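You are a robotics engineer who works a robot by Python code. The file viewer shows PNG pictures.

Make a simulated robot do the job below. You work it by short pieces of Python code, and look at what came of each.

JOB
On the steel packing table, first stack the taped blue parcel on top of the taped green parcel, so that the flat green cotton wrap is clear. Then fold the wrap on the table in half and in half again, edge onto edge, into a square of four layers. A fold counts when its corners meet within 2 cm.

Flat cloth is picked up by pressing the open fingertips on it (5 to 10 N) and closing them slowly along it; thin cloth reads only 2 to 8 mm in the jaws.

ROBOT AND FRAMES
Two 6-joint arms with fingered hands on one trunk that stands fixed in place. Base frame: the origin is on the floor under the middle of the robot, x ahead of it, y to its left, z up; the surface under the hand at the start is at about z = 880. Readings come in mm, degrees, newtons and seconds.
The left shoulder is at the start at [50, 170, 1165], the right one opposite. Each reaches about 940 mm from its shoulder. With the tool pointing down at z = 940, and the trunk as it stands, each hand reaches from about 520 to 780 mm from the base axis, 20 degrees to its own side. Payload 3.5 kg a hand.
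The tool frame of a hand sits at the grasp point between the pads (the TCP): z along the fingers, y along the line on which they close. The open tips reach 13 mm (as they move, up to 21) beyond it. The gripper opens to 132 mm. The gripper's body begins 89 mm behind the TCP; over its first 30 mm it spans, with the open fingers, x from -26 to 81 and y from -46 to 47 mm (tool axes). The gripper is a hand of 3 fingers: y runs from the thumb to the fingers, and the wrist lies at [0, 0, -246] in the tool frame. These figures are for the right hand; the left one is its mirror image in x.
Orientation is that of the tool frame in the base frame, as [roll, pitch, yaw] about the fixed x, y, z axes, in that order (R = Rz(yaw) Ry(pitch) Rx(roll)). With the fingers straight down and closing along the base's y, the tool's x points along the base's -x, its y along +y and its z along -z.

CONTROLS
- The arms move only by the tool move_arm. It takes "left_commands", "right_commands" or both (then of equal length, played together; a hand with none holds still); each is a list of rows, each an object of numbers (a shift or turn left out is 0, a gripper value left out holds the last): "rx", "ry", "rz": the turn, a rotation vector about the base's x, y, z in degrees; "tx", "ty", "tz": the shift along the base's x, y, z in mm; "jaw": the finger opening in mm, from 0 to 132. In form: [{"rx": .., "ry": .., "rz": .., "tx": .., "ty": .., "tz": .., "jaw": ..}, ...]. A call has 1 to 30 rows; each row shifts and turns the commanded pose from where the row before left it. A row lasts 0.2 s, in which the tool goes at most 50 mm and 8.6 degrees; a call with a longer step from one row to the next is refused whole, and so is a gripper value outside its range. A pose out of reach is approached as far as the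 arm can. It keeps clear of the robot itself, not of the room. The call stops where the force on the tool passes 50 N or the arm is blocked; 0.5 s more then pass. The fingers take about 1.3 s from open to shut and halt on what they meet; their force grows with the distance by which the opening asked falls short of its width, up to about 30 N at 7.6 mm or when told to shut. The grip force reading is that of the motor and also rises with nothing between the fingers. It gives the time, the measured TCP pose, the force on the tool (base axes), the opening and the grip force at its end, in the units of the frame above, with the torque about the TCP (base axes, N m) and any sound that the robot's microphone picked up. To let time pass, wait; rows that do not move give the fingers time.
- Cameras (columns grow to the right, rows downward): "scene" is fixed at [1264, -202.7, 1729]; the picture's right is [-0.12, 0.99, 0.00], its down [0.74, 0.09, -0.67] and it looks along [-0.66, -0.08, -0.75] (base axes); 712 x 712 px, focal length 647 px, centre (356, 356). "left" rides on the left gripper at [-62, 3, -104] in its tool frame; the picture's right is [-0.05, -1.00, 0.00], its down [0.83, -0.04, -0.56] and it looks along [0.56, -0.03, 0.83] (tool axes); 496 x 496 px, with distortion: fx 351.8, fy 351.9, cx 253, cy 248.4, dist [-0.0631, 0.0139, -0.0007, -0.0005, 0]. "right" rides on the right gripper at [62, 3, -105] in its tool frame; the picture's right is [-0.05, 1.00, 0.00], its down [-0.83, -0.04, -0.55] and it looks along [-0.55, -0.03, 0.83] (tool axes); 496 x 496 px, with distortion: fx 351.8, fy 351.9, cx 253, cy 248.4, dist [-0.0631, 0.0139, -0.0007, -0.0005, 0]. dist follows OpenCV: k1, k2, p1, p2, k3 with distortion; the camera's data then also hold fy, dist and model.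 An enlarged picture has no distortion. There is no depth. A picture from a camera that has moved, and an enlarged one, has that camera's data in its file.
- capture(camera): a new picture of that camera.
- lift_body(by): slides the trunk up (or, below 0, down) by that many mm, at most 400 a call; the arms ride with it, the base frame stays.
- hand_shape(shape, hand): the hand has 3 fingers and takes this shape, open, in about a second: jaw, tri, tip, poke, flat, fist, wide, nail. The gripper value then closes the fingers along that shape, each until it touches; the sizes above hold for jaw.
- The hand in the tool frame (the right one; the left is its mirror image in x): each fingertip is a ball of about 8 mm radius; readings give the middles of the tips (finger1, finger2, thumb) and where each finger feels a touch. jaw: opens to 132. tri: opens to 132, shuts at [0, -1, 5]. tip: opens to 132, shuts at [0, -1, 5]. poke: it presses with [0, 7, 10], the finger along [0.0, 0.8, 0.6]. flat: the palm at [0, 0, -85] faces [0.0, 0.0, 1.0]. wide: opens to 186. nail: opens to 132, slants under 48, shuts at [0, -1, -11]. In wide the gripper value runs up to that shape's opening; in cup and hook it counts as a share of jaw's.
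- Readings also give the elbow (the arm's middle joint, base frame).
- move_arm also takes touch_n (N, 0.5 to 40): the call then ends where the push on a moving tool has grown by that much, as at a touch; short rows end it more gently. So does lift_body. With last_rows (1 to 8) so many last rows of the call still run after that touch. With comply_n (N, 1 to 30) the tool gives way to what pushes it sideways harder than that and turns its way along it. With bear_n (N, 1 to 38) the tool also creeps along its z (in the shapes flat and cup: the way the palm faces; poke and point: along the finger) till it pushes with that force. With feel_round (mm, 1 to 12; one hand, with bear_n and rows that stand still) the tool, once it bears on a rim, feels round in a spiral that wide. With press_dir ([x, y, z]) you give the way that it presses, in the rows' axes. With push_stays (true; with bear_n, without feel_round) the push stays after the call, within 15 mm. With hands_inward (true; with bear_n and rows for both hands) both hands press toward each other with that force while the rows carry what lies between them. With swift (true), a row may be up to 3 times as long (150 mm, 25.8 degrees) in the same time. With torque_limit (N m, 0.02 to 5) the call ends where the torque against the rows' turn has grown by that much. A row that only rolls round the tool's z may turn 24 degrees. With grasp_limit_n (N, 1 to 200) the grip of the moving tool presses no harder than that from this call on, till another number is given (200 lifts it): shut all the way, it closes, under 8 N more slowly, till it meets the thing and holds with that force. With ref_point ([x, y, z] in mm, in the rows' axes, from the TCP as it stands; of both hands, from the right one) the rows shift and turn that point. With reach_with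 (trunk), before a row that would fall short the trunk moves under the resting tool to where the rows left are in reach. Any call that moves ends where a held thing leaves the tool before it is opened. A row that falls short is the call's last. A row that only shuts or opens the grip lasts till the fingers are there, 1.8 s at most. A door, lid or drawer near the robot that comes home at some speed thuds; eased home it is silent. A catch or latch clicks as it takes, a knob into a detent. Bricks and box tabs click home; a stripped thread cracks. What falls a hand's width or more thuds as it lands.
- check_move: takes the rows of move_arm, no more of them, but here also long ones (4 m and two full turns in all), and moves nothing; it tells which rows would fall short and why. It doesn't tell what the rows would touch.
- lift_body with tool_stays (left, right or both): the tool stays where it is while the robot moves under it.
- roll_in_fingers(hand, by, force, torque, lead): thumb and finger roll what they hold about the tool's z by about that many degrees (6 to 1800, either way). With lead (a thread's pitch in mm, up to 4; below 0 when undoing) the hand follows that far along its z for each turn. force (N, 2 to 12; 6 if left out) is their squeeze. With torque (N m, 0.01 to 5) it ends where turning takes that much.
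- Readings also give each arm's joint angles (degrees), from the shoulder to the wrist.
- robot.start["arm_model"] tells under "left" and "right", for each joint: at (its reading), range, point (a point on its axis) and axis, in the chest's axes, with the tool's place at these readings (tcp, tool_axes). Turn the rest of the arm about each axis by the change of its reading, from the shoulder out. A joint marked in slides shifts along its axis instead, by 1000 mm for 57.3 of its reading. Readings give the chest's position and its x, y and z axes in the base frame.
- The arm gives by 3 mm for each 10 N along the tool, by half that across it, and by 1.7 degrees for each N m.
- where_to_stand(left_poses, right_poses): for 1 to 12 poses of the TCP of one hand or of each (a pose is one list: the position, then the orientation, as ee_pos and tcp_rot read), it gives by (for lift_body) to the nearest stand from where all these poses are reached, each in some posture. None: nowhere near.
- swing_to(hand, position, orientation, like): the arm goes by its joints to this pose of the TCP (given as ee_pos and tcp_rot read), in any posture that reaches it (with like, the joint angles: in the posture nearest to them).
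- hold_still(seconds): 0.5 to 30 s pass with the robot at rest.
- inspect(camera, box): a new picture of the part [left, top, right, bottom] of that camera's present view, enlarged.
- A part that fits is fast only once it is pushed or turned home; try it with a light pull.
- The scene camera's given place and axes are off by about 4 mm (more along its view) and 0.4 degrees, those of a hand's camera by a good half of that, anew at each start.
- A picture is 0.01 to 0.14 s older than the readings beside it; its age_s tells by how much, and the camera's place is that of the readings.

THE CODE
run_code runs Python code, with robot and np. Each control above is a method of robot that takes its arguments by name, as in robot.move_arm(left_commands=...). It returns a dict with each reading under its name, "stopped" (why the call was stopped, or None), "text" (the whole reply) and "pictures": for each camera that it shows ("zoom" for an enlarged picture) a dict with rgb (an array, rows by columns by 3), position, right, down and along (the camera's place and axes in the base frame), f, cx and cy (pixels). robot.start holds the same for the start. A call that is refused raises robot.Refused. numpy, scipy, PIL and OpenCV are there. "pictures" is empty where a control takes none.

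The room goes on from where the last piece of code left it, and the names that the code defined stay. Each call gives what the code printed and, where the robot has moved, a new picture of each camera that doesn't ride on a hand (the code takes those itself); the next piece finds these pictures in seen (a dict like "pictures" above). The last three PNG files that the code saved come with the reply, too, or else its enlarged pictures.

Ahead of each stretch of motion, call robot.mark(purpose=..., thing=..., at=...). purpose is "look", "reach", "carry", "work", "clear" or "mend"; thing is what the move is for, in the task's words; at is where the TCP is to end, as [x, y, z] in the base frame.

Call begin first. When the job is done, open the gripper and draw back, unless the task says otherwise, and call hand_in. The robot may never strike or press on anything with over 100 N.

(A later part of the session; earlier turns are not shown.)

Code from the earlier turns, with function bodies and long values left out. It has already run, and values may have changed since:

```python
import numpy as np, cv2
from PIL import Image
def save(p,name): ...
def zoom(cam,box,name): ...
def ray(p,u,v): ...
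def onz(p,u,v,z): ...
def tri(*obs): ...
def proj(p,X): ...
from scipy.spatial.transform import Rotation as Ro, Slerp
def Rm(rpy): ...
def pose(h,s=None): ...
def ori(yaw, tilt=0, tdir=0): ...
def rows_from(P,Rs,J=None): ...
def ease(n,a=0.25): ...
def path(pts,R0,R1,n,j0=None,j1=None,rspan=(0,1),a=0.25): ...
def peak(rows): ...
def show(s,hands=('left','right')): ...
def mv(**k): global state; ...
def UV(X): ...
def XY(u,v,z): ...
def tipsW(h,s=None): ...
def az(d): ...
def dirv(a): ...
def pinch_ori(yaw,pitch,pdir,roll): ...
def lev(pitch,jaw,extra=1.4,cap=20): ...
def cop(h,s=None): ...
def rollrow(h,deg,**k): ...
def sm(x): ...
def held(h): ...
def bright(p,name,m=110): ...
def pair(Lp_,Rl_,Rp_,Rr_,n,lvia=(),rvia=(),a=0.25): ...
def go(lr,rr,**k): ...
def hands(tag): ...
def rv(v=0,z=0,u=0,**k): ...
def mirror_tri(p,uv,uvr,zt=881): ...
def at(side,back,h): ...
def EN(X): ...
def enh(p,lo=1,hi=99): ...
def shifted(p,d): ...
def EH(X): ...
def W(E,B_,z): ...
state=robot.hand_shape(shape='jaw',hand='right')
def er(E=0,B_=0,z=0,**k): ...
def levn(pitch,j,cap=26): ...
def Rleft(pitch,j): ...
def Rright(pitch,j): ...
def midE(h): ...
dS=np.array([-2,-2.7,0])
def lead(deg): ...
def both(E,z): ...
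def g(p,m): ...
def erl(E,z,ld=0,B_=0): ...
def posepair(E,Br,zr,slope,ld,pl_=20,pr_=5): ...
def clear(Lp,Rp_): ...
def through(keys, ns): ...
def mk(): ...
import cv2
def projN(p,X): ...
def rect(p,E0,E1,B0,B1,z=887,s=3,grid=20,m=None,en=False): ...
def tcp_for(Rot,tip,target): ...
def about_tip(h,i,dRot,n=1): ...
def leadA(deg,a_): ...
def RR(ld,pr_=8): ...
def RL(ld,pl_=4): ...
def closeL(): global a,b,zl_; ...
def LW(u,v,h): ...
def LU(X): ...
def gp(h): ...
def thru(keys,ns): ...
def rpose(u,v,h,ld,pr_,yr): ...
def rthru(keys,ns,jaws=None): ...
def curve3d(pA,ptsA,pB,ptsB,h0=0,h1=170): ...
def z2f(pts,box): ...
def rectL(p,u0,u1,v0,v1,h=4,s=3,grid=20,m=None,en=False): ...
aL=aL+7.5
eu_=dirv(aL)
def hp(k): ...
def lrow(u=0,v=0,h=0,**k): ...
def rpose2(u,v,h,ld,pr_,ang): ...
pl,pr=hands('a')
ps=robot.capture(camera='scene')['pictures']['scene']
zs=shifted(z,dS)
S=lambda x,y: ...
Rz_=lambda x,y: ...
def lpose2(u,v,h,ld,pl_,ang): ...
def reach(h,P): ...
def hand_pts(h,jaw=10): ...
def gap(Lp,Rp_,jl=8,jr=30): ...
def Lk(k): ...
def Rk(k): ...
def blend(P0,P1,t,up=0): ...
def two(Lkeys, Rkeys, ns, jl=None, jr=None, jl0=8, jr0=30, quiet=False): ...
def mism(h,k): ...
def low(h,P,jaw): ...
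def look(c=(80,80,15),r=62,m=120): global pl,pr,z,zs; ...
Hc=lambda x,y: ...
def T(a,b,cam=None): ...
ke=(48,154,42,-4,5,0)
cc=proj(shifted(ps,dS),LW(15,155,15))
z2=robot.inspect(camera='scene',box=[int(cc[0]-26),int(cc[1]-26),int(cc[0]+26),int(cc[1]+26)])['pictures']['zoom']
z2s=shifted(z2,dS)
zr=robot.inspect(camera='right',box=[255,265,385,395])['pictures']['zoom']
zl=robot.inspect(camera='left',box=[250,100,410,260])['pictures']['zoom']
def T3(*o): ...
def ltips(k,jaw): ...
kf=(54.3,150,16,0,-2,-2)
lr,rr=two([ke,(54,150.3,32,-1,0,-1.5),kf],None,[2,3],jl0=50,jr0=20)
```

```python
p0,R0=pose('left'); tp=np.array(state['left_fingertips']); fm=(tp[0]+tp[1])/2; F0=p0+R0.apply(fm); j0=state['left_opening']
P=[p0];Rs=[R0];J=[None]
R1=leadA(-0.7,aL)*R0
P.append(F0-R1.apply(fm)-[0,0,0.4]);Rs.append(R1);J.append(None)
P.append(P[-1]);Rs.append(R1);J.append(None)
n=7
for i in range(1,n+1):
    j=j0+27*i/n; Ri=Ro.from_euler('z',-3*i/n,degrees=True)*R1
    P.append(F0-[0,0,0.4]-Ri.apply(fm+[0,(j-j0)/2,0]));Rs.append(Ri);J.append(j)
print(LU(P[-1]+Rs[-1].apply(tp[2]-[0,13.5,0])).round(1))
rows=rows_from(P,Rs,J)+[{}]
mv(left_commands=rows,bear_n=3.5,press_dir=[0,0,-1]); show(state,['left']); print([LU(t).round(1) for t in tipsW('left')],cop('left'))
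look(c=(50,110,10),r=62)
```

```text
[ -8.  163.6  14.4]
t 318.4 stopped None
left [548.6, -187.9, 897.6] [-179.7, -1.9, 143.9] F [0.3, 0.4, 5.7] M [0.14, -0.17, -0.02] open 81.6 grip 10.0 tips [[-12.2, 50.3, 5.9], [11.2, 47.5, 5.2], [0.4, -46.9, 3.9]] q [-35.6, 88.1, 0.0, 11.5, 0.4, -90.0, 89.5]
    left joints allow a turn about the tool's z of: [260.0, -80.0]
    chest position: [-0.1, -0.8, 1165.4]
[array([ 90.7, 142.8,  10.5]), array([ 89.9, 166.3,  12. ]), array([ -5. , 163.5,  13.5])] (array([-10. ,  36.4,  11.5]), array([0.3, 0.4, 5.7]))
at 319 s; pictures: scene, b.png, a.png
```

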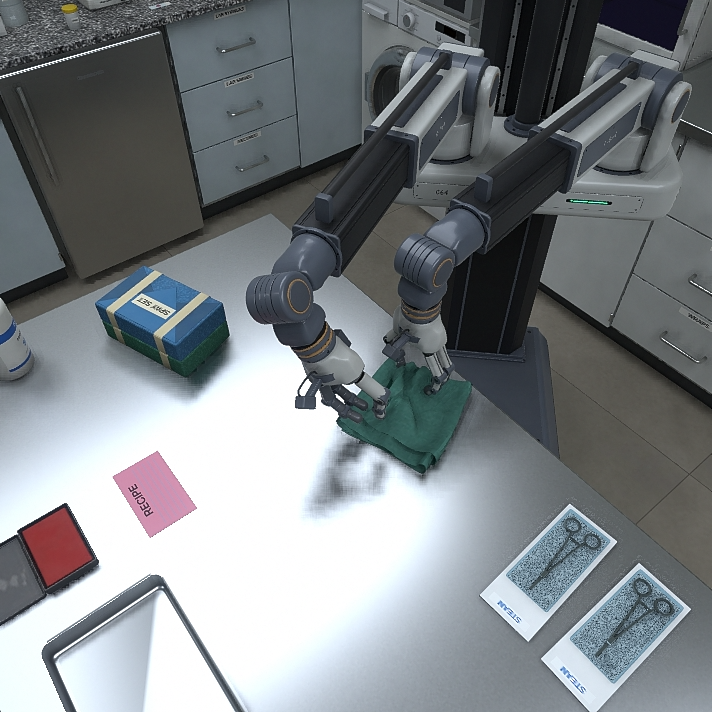

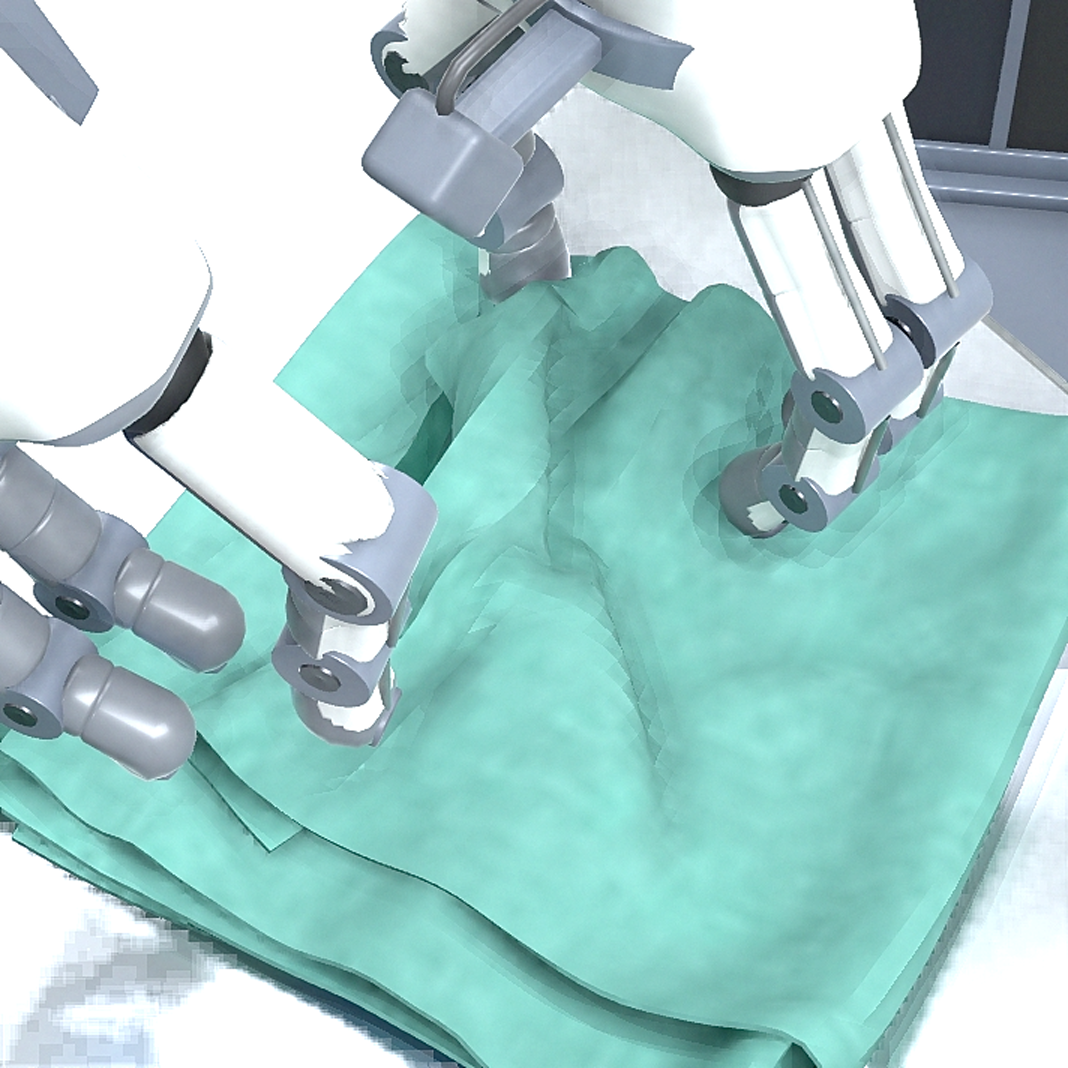

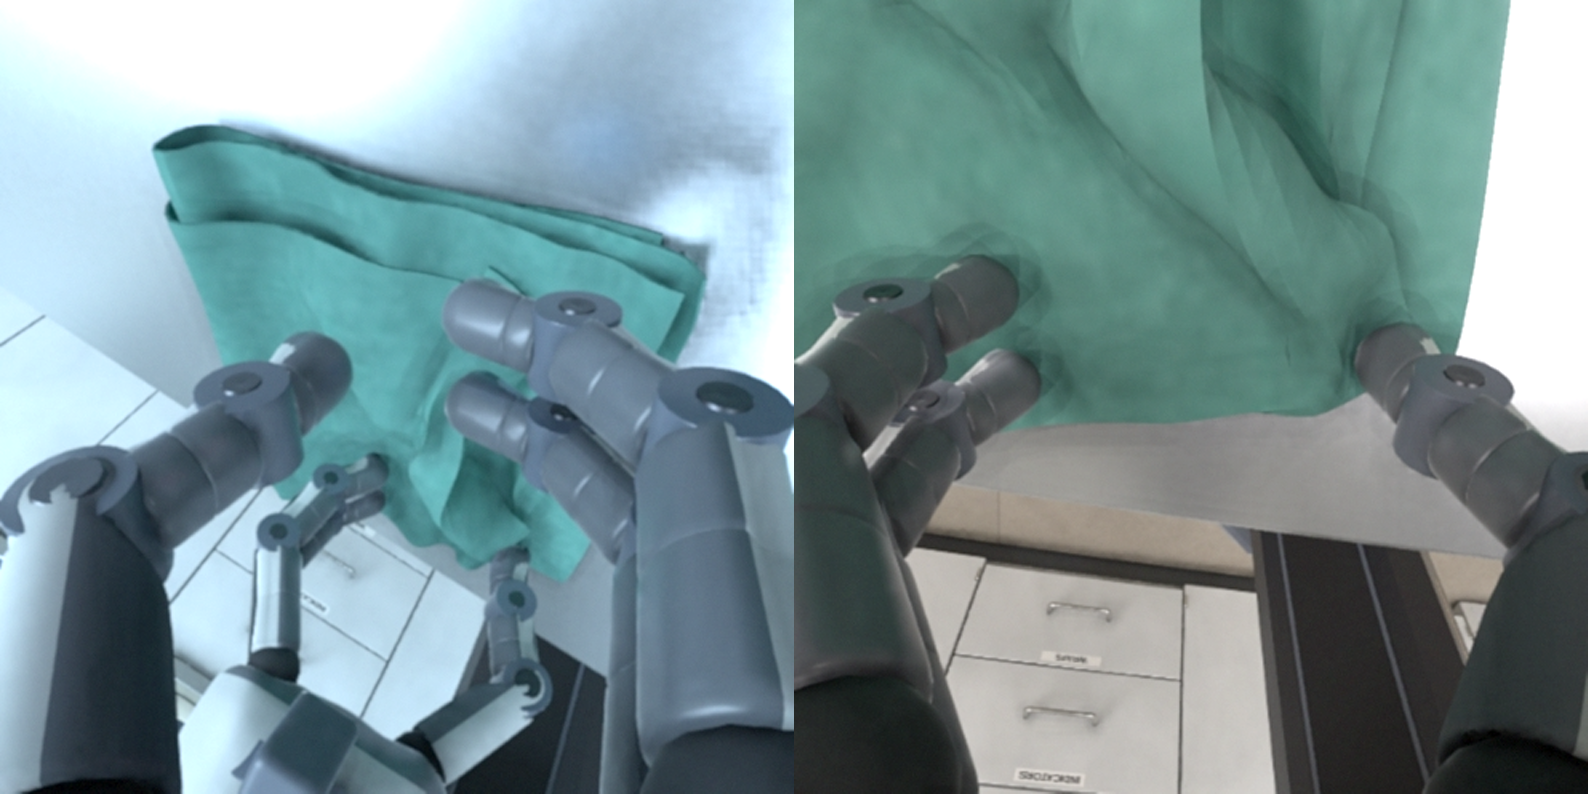

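```python
print(state['text'][:1500])
cc=proj(shifted(ps,dS),LW(30,150,12)); z2=robot.inspect(camera='scene',box=[int(cc[0]-36),int(cc[1]-36),int(cc[0]+36),int(cc[1]+36)])['pictures']['zoom']; z2s=shifted(z2,dS)
cc=proj(shifted(ps,dS),LW(80,85,10)); z3=robot.inspect(camera='scene',box=[int(cc[0]-82),int(cc[1]-82),int(cc[0]+82),int(cc[1]+82)])['pictures']['zoom']; z3s=shifted(z3,dS)
zr=robot.inspect(camera='right',box=[200,220,385,405])['pictures']['zoom']
zl=robot.inspect(camera='left',box=[200,20,460,280])['pictures']['zoom']
Image.fromarray(np.hstack([g(z2,100),g(z3,110)])).save('b.png')
Image.fromarray(np.hstack([cv2.resize(enh(zr),(744,744),interpolation=cv2.INTER_CUBIC),cv2.resize(enh(zl),(744,744),interpolation=cv2.INTER_CUBIC)])).save('a.png')
Image.fromarray(np.hstack([rectL(z3s,-40,190,-20,200,h=6,m=110,s=3),rectL(pl,-40,190,-20,200,h=6,m=140,s=3)])).save('c.png')
```

```text
t: 318.4
left_ee_pos: [548.6, -187.9, 897.6]
left_tcp_rot: [-179.7, -1.9, 143.9]
left_wrist_force: [0.3, 0.4, 5.7]
left_moment: [0.14, -0.17, -0.02]
left_opening: 81.6
left_finger_force: 10.0
left_shape: jaw
left_fingertips: [[-12.2, 50.3, 5.9], [11.2, 47.5, 5.2], [0.4, -46.9, 3.9]]
left_joint angles: [-35.6, 88.1, 0.0, 11.5, 0.4, -90.0, 89.5]
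left_elbow: [474.3, -134.2, 1148.9]
right_ee_pos: [678.2, -253.6, 950.8]
right_tcp_rot: [-153.4, 8.9, -17.2]
right_wrist_force: [-0.8, -0.2, 0.2]
right_moment: [-0.02, 0.0, 0.01]
right_opening: 21.2
right_finger_force: 0.1
right_shape: jaw
right_fingertips: [[11.9, 18.4, 4.6], [-11.5, 18.2, 4.6], [0.2, -19.1, 4.0]]
right_joint angles: [17.6, 90.4, 0.0, 13.6, 26.8, -98.4, 93.8]
right_elbow: [580.4, -337.0, 1169.2]
left joints allow a turn about the tool's z of: [260.0, -80.0]
trunk travel left (down, up): [-650.0, 60.0]
chest position: [-0.1, -0.8, 1165.4]
chest axes: [[1.0, 0.0, -0.0008], [0.0, 1.0, 0.0006], [0.0008, -0.0006, 1.0]]
at 319 s; pictures: b.png, a.png, c.png
```

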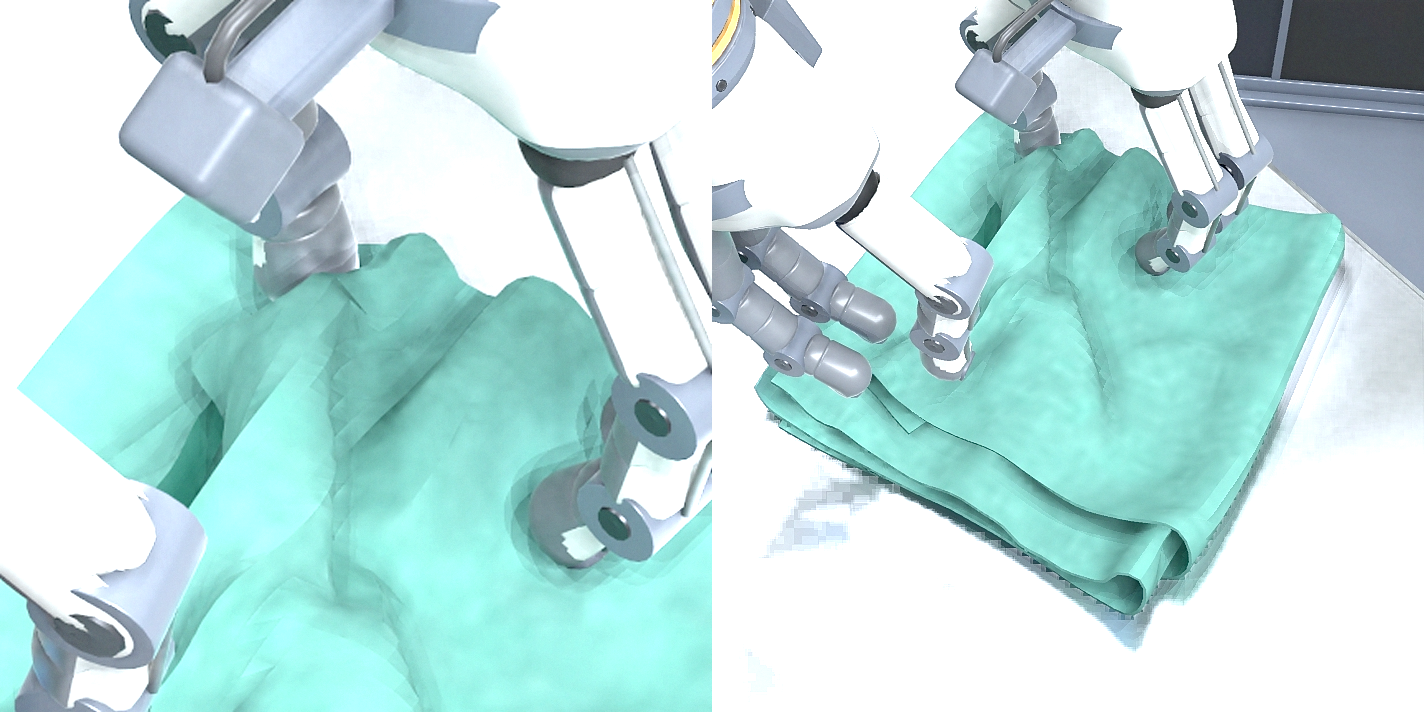

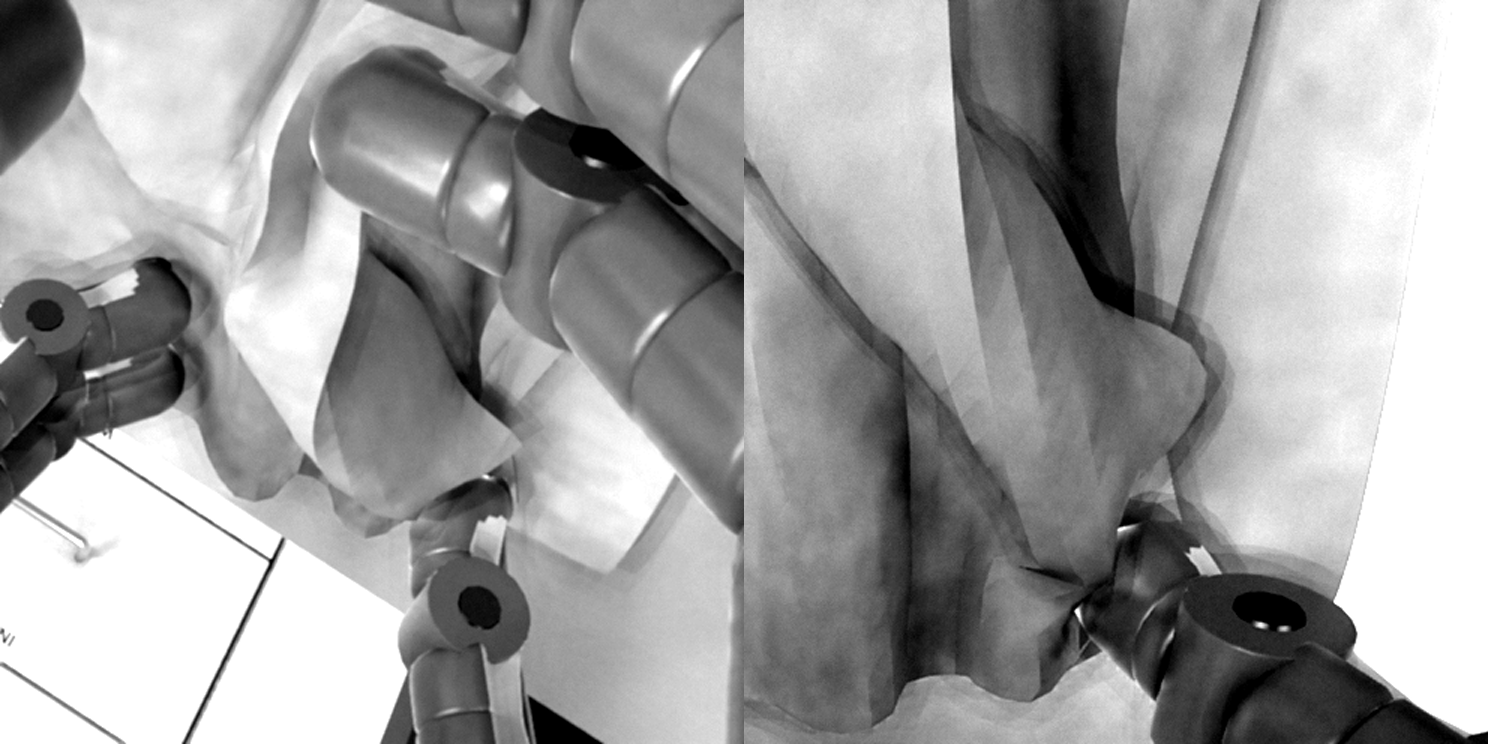

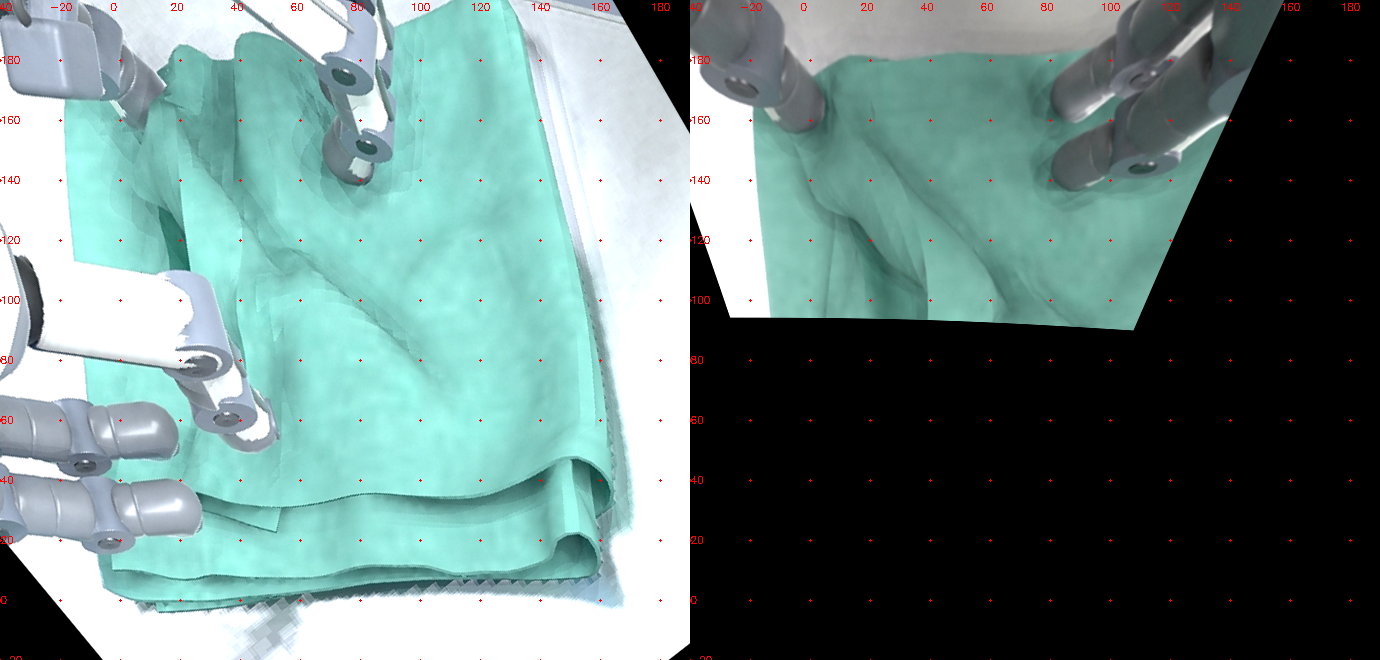

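```python
robot.mark(purpose='mend',thing='flatten the crease side of the green cotton wrap',at=[float(x) for x in pose('left')[0]+pose('left')[1].apply([0,13.5,0])])
p0,R0=pose('left')
mv(left_commands=rows_from([p0,p0],[R0,leadA(1.0,aL)*R0])+[{},{}]); print(cop('left'),[LU(t).round(1) for t in tipsW('left')],state['left_opening'])
```

```text
(array([-25.8,  43.1,  10.8]), array([0.2, 0.1, 1.5])) [array([ 75.5, 144.4,  11.7]), array([ 75.8, 168.7,  11.5]), array([ 11.8, 162.5,  12.3])] 49.0
at 320 s; pictures: scene
```

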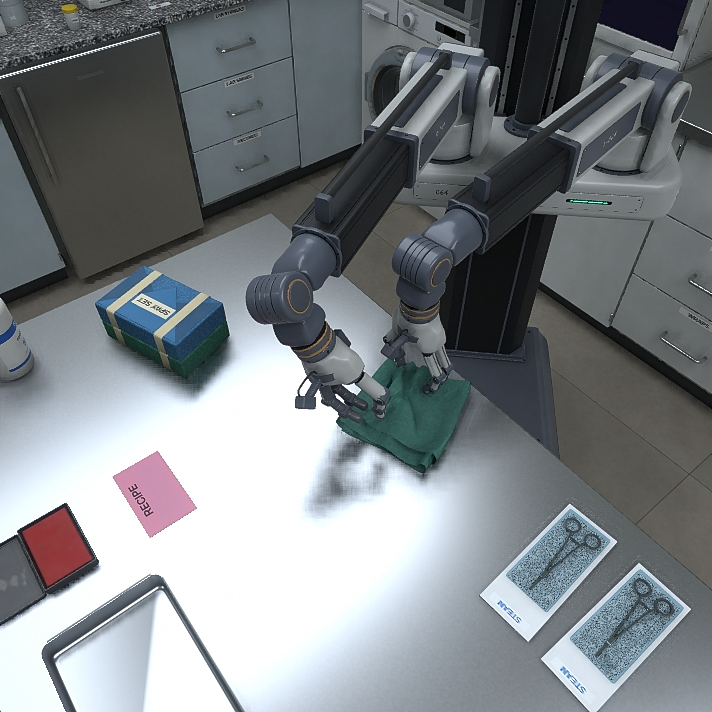

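```python
show(state,['left'])
look(c=(70,100,10),r=72)
print(pl.get('age_s'))
```

```text
t 320.1 stopped None
left [548.9, -186.7, 896.5] [-179.8, -2.3, 143.6] F [-0.1, 1.4, 2.1] M [0.03, -0.07, 0.03] open 49.0 grip 0.5 tips [[-12.1, 33.9, 3.7], [12.1, 32.0, 4.9], [0.2, -31.2, 3.8]] q [-35.7, 88.1, 0.0, 11.6, 0.1, -90.4, 89.2]
    left_mean force: [0.24, 0.11, 1.46]
    right_mean force: [-0.34, -0.27, 0.08]
    left joints allow a turn about the tool's z of: [260.0, -80.0]
    chest position: [0.2, -0.8, 1165.4]
0.036
at 320 s; pictures: b.png, a.png
```

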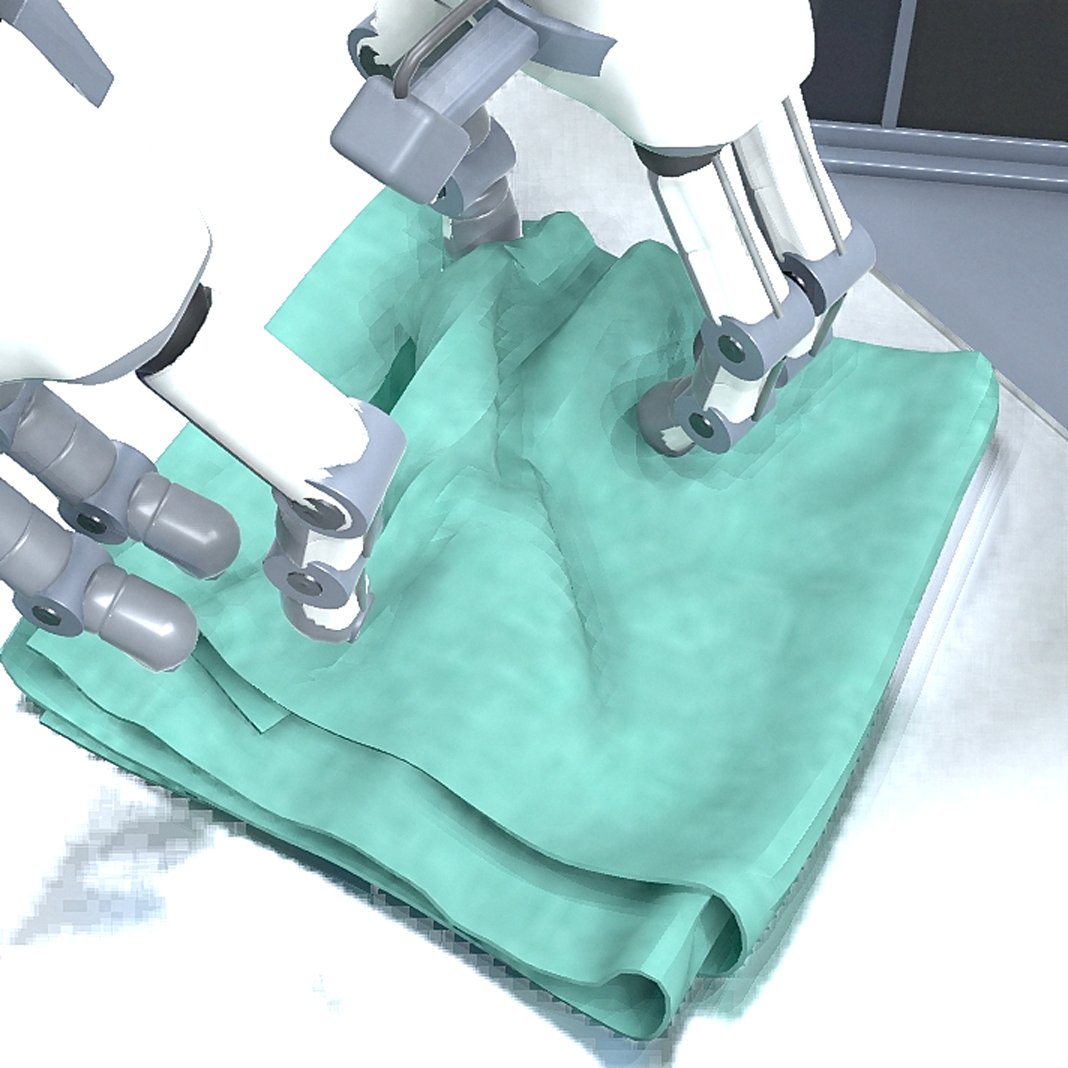

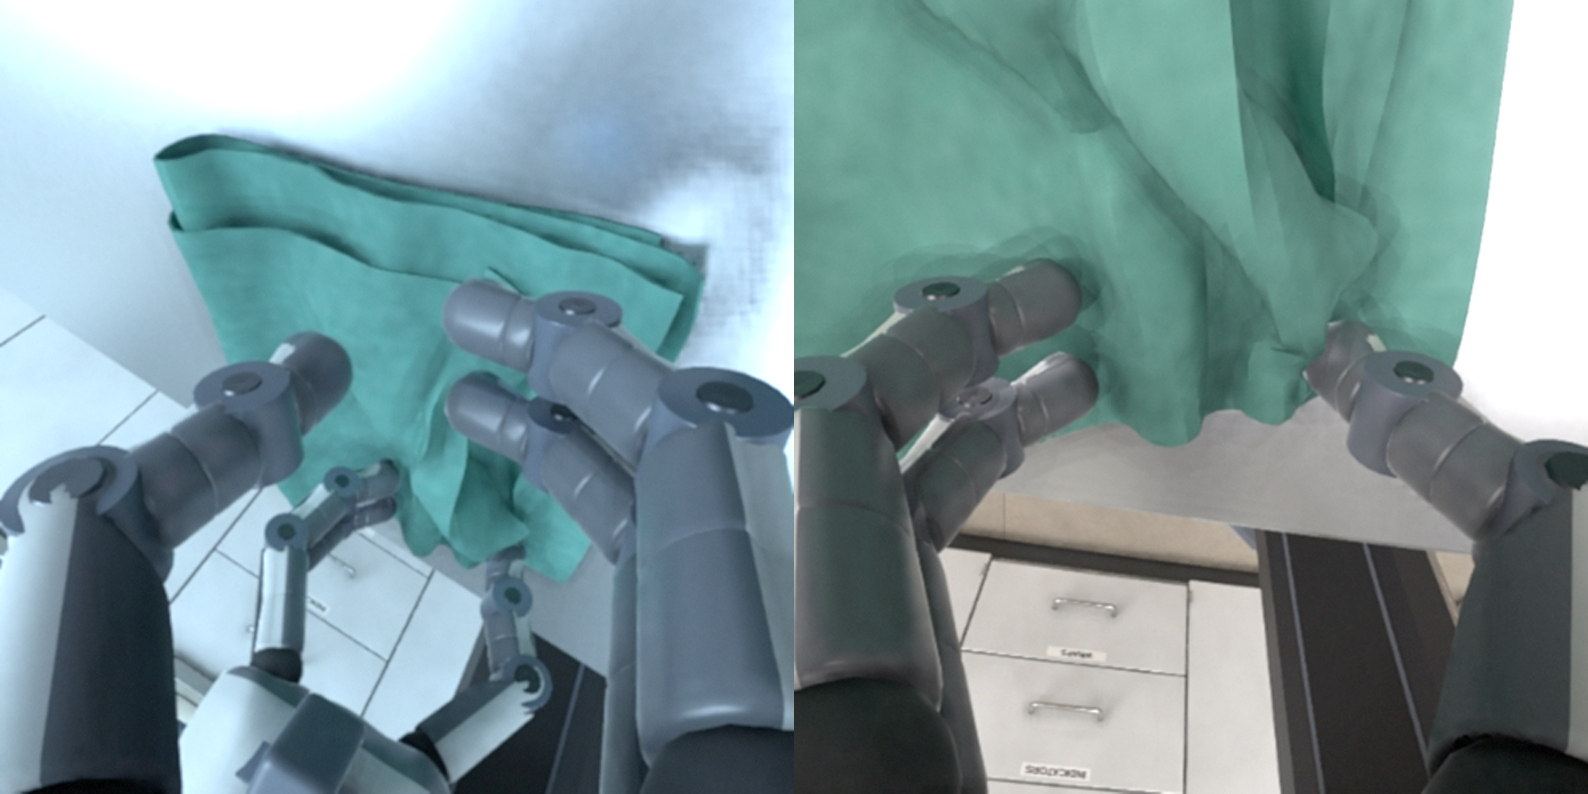

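```python
rows=[lrow(-1,0,5),lrow(-1,0,10),lrow(6,0,10,jaw=83),lrow(8,0,6,jaw=83),lrow(3,0,2,jaw=83)]
robot.mark(purpose='mend',thing='flatten the crease side of the green cotton wrap',at=[float(x) for x in pose('left')[0]+eu_*15+[0,0,33]])
mv(left_commands=rows); show(state,['left']); print([LU(t).round(1) for t in tipsW('left')])
look(c=(70,100,10),r=72)
```

```text
t 321.3 stopped None
left [556.1, -175.7, 929.9] [-179.7, -2.4, 143.4] F [0.6, -0.1, 0.4] M [0.02, 0.0, -0.02] open 81.4 grip 0.1 tips [[-11.5, 49.2, 6.6], [11.9, 49.1, 5.1], [-0.5, -51.1, 3.3]] q [-34.3, 91.1, 0.0, 11.5, 0.1, -93.4, 87.8]
    left joints allow a turn about the tool's z of: [260.0, -80.0]
    chest position: [0.3, -0.9, 1165.3]
[array([103.9, 143.2,  42.1]), array([106. , 166.4,  44.5]), array([  5.1, 163.3,  46.3])]
at 321 s; pictures: scene, b.png, a.png
```

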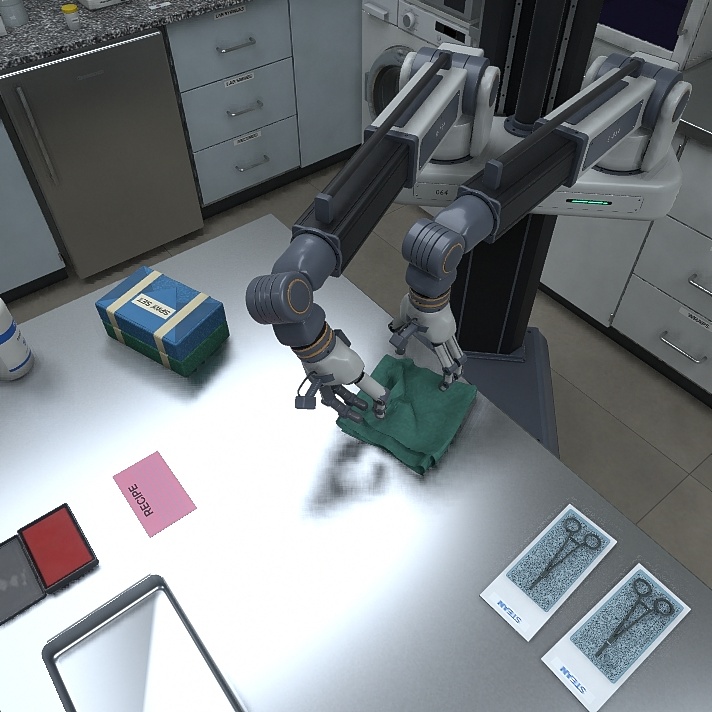

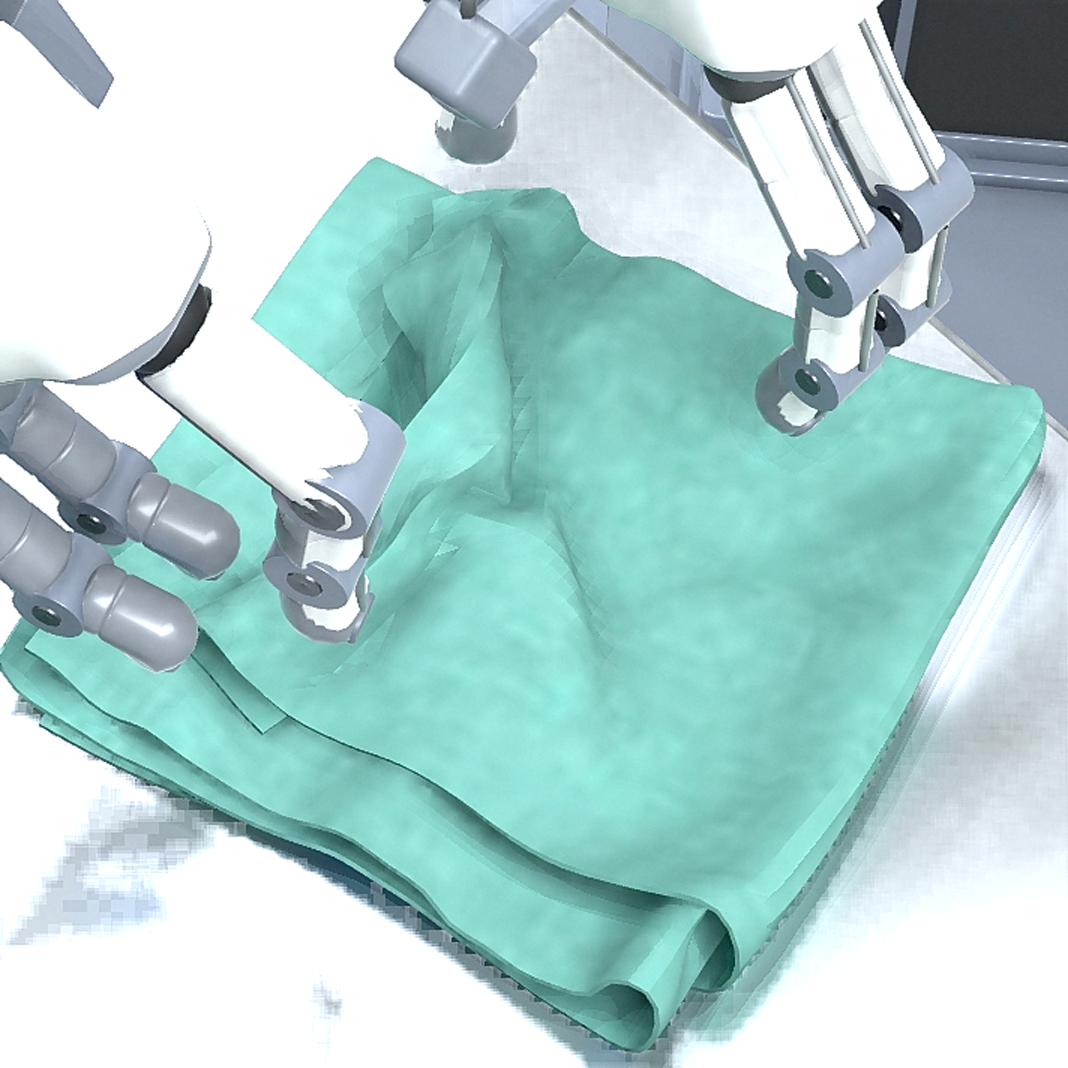

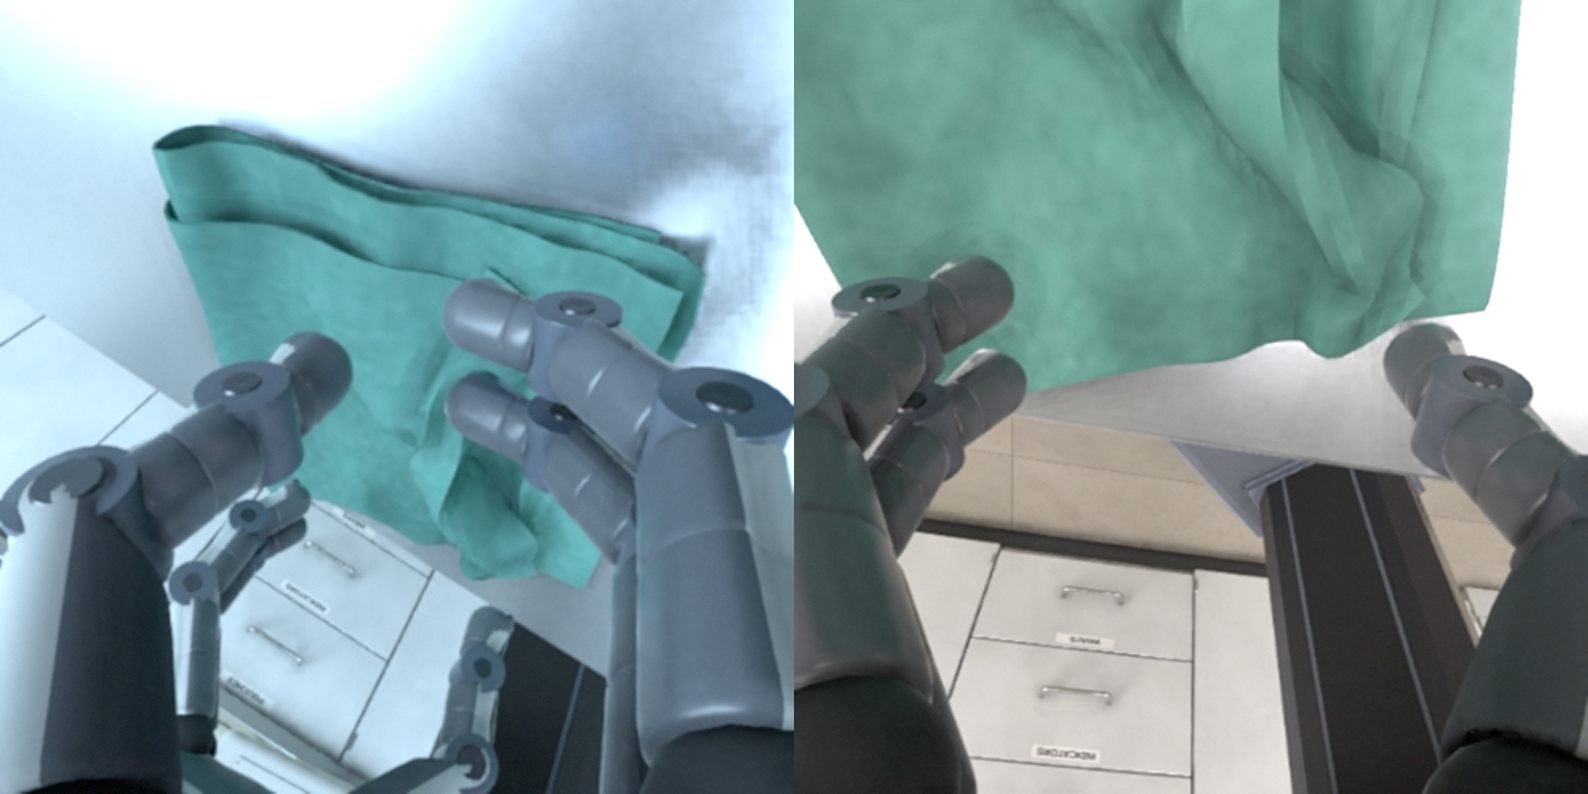

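```python
def curk(h):
    from scipy.optimize import least_squares
    F=Lk if h=='left' else Rk; p=pose(h); g0=LU(gp(h))
    r=least_squares(lambda x:(F((*g0,*x))[1]*p[1].inv()).as_rotvec(),[0,5,0]); return tuple(np.r_[g0,r.x].round(1))
kl=curk('left'); kr=curk('right'); print(kl,kr)
kL5=(50,80,68,-10,14,8); kR8=(-22,-22,62,28,10,5)
lr,rr=two([kl,(55,135,64,-5,6,0),kL5],[kr,(8,-8,66,27,10,7),kR8],[3,4],jl=[76,68,60,52,44,44,44],jr=[21,14,7,0,0,0,0],jl0=60,jr0=10)
for r_ in rr[:1]: r_.pop('jaw')
for r_ in rr[1:]: r_['jaw']=6
robot.mark(purpose='mend',thing='untuck the top corner of the green cotton wrap',at=[float(x) for x in Lk(kL5)[0]])
ok=go(lr,rr); print(ok,state['stopped']); show(state)
look(c=(60,75,10),r=66)
```

```text
(np.float64(55.4), np.float64(153.0), np.float64(47.2), np.float64(-0.3), np.float64(-2.4), np.float64(-5.3)) (np.float64(53.1), np.float64(14.4), np.float64(67.0), np.float64(26.3), np.float64(9.9), np.float64(9.6))
clear 145 gap (50, (-66, 3, -112), (0, -49, -55)) reach 623 673
True None
t 323.3 stopped None
left [615.6, -219.7, 947.1] [-169.8, 14.0, 159.6] F [0.2, -0.4, -0.5] M [0.03, 0.01, -0.01] open 43.2 grip 0.0 tips [[-12.4, 29.0, 5.0], [11.7, 29.9, 4.9], [-0.3, -31.6, 4.2]] q [-32.0, 91.8, 0.0, 11.4, 7.5, -76.2, 99.5]
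right [671.0, -338.0, 945.7] [-151.5, 9.0, -21.4] F [0.9, 0.9, -0.2] M [0.02, -0.01, -0.01] open 6.6 grip 0.1 tips [[11.9, 11.7, 4.7], [-11.9, 10.7, 5.8], [-0.4, -11.4, 3.8]] q [25.5, 89.6, 0.0, 14.5, 28.2, -99.3, 90.5]
    left joints allow a turn about the tool's z of: [270.0, -70.0]
    right joints allow a turn about the tool's z of: [80.0, -260.0]
    chest position: [0.2, -1.0, 1165.4]
at 323 s; pictures: scene, b.png, a.png
```

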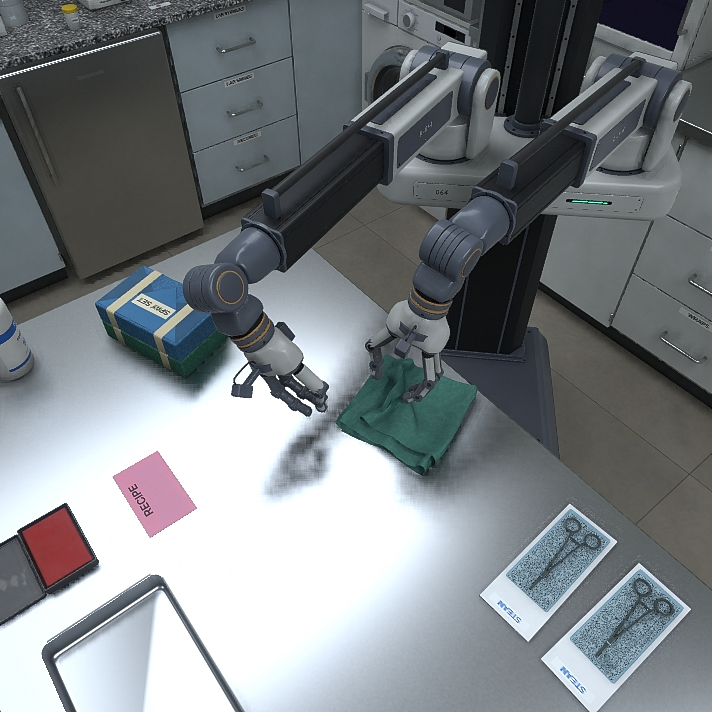

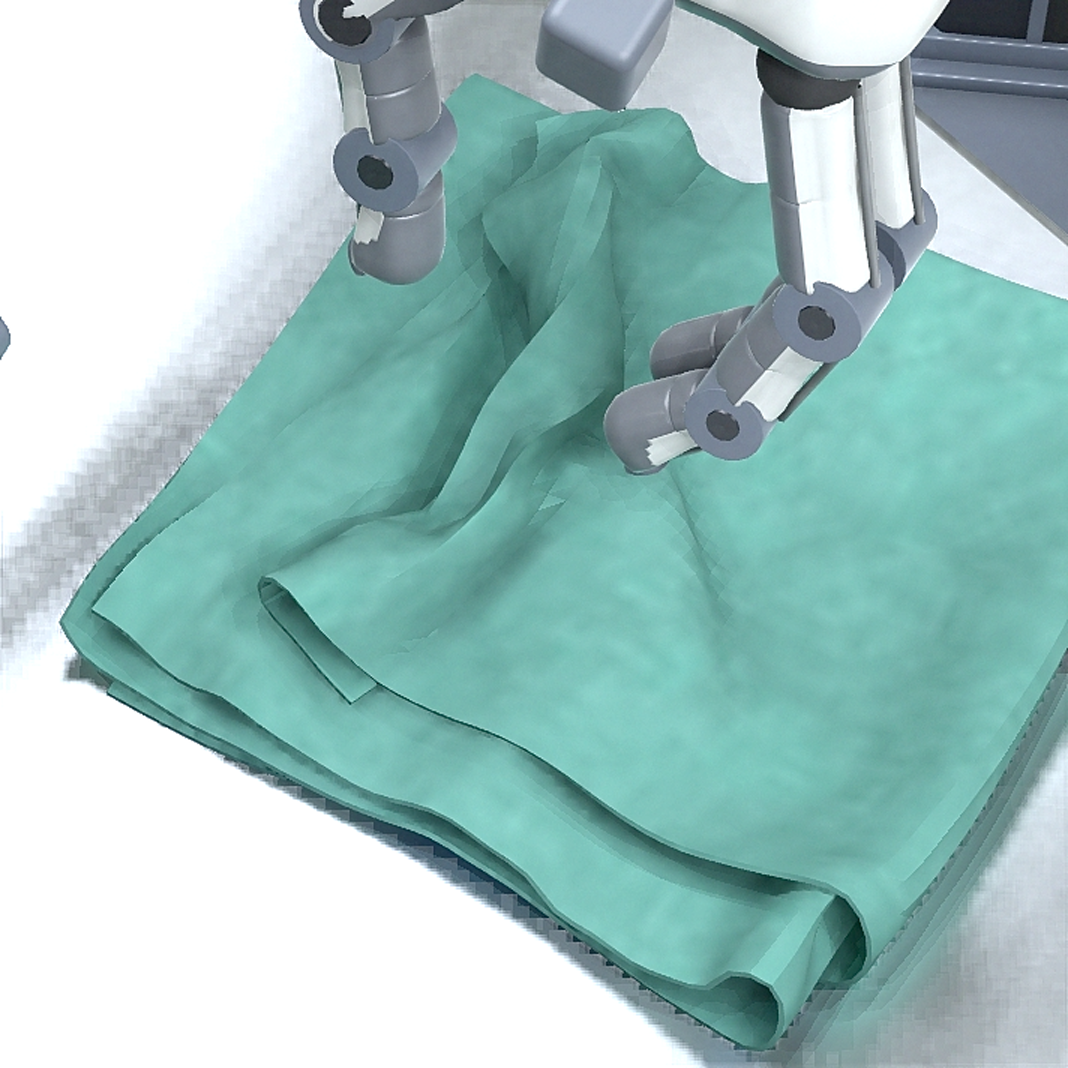

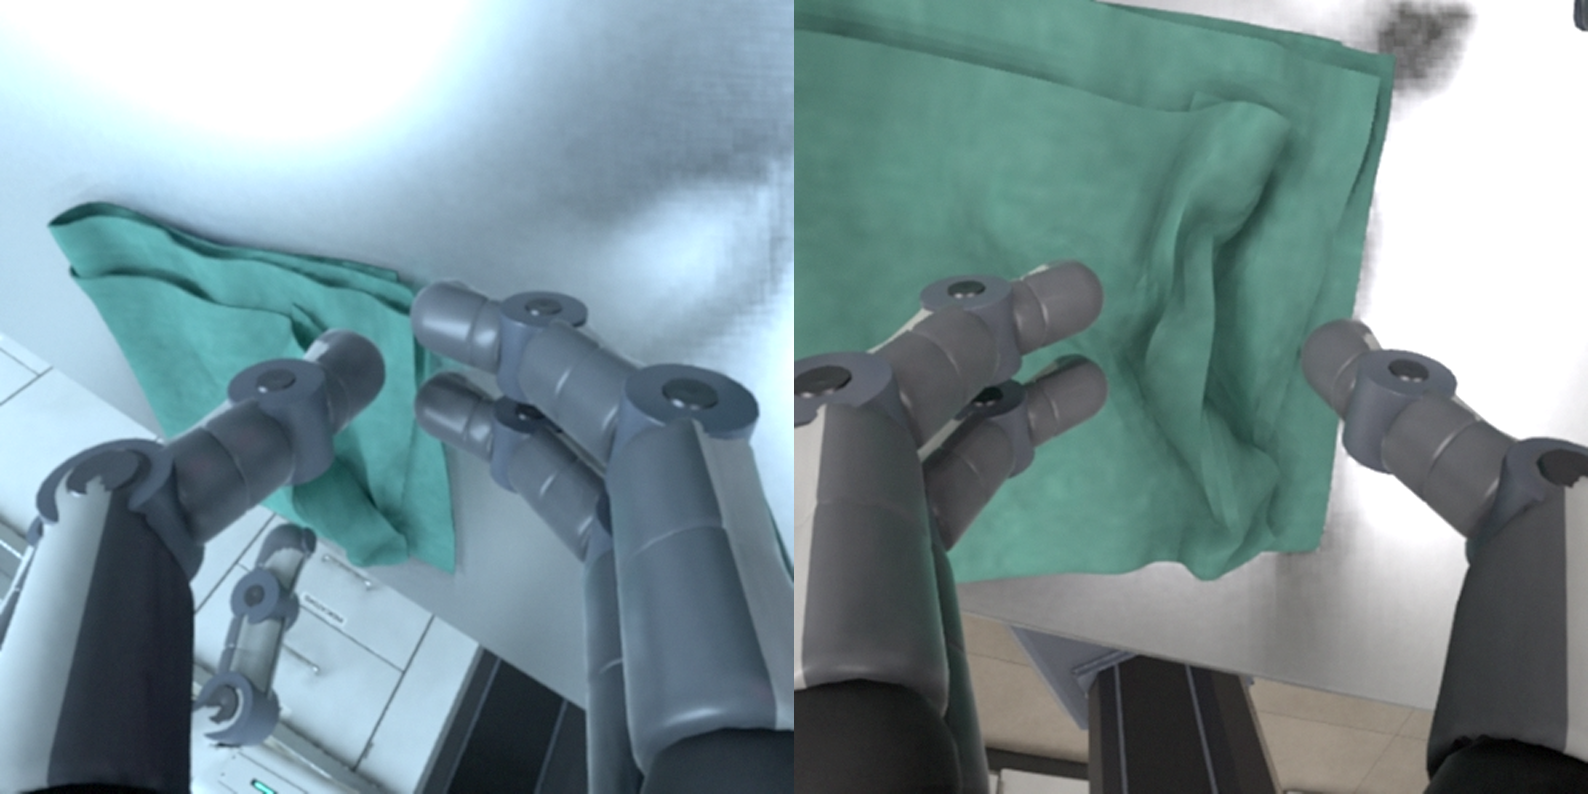

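```python
cc=proj(shifted(ps,dS),LW(35,45,12)); z2=robot.inspect(camera='scene',box=[int(cc[0]-36),int(cc[1]-36),int(cc[0]+36),int(cc[1]+36)])['pictures']['zoom']; z2s=shifted(z2,dS)
zl=robot.inspect(camera='left',box=[180,10,400,230])['pictures']['zoom']
Image.fromarray(np.hstack([cv2.resize(enh(z2),(890,890),interpolation=cv2.INTER_CUBIC),cv2.resize(enh(zl),(893,893),interpolation=cv2.INTER_CUBIC)[:890]])).save('a.png')
print('ridge',T((263,582),(494,122),pl))
print('vertex',T((350,702),(401,93),pl))
print('F',T((93,609),(584,78),pl),'R',T((60,625),(601,59),pl),'N',T((107,693),(548,41),pl))
print('cR',T((473,74),(526,548),pl))
print('neck',T((425,510),(425,243),pl))
```

```text
ridge (array([27.4, 26.1, 21.8]), [0.5, 0.5])
vertex (array([51.7, 22.2,  6.8]), [0.7, 0.7])
F (array([ 0.3,  6.4, 11.7]), [0.6, 0.6]) R (array([-3.3, -0. , 10.8]), [1.1, 1.1]) N (array([10.8, -2.9,  2.8]), [0.9, 0.9])
cR (array([-12.2, 150. ,  34.3]), [0.2, 0.2])
neck (array([39.6, 61.5, 18.5]), [1.4, 1.4])
at 323 s; pictures: a.png
```

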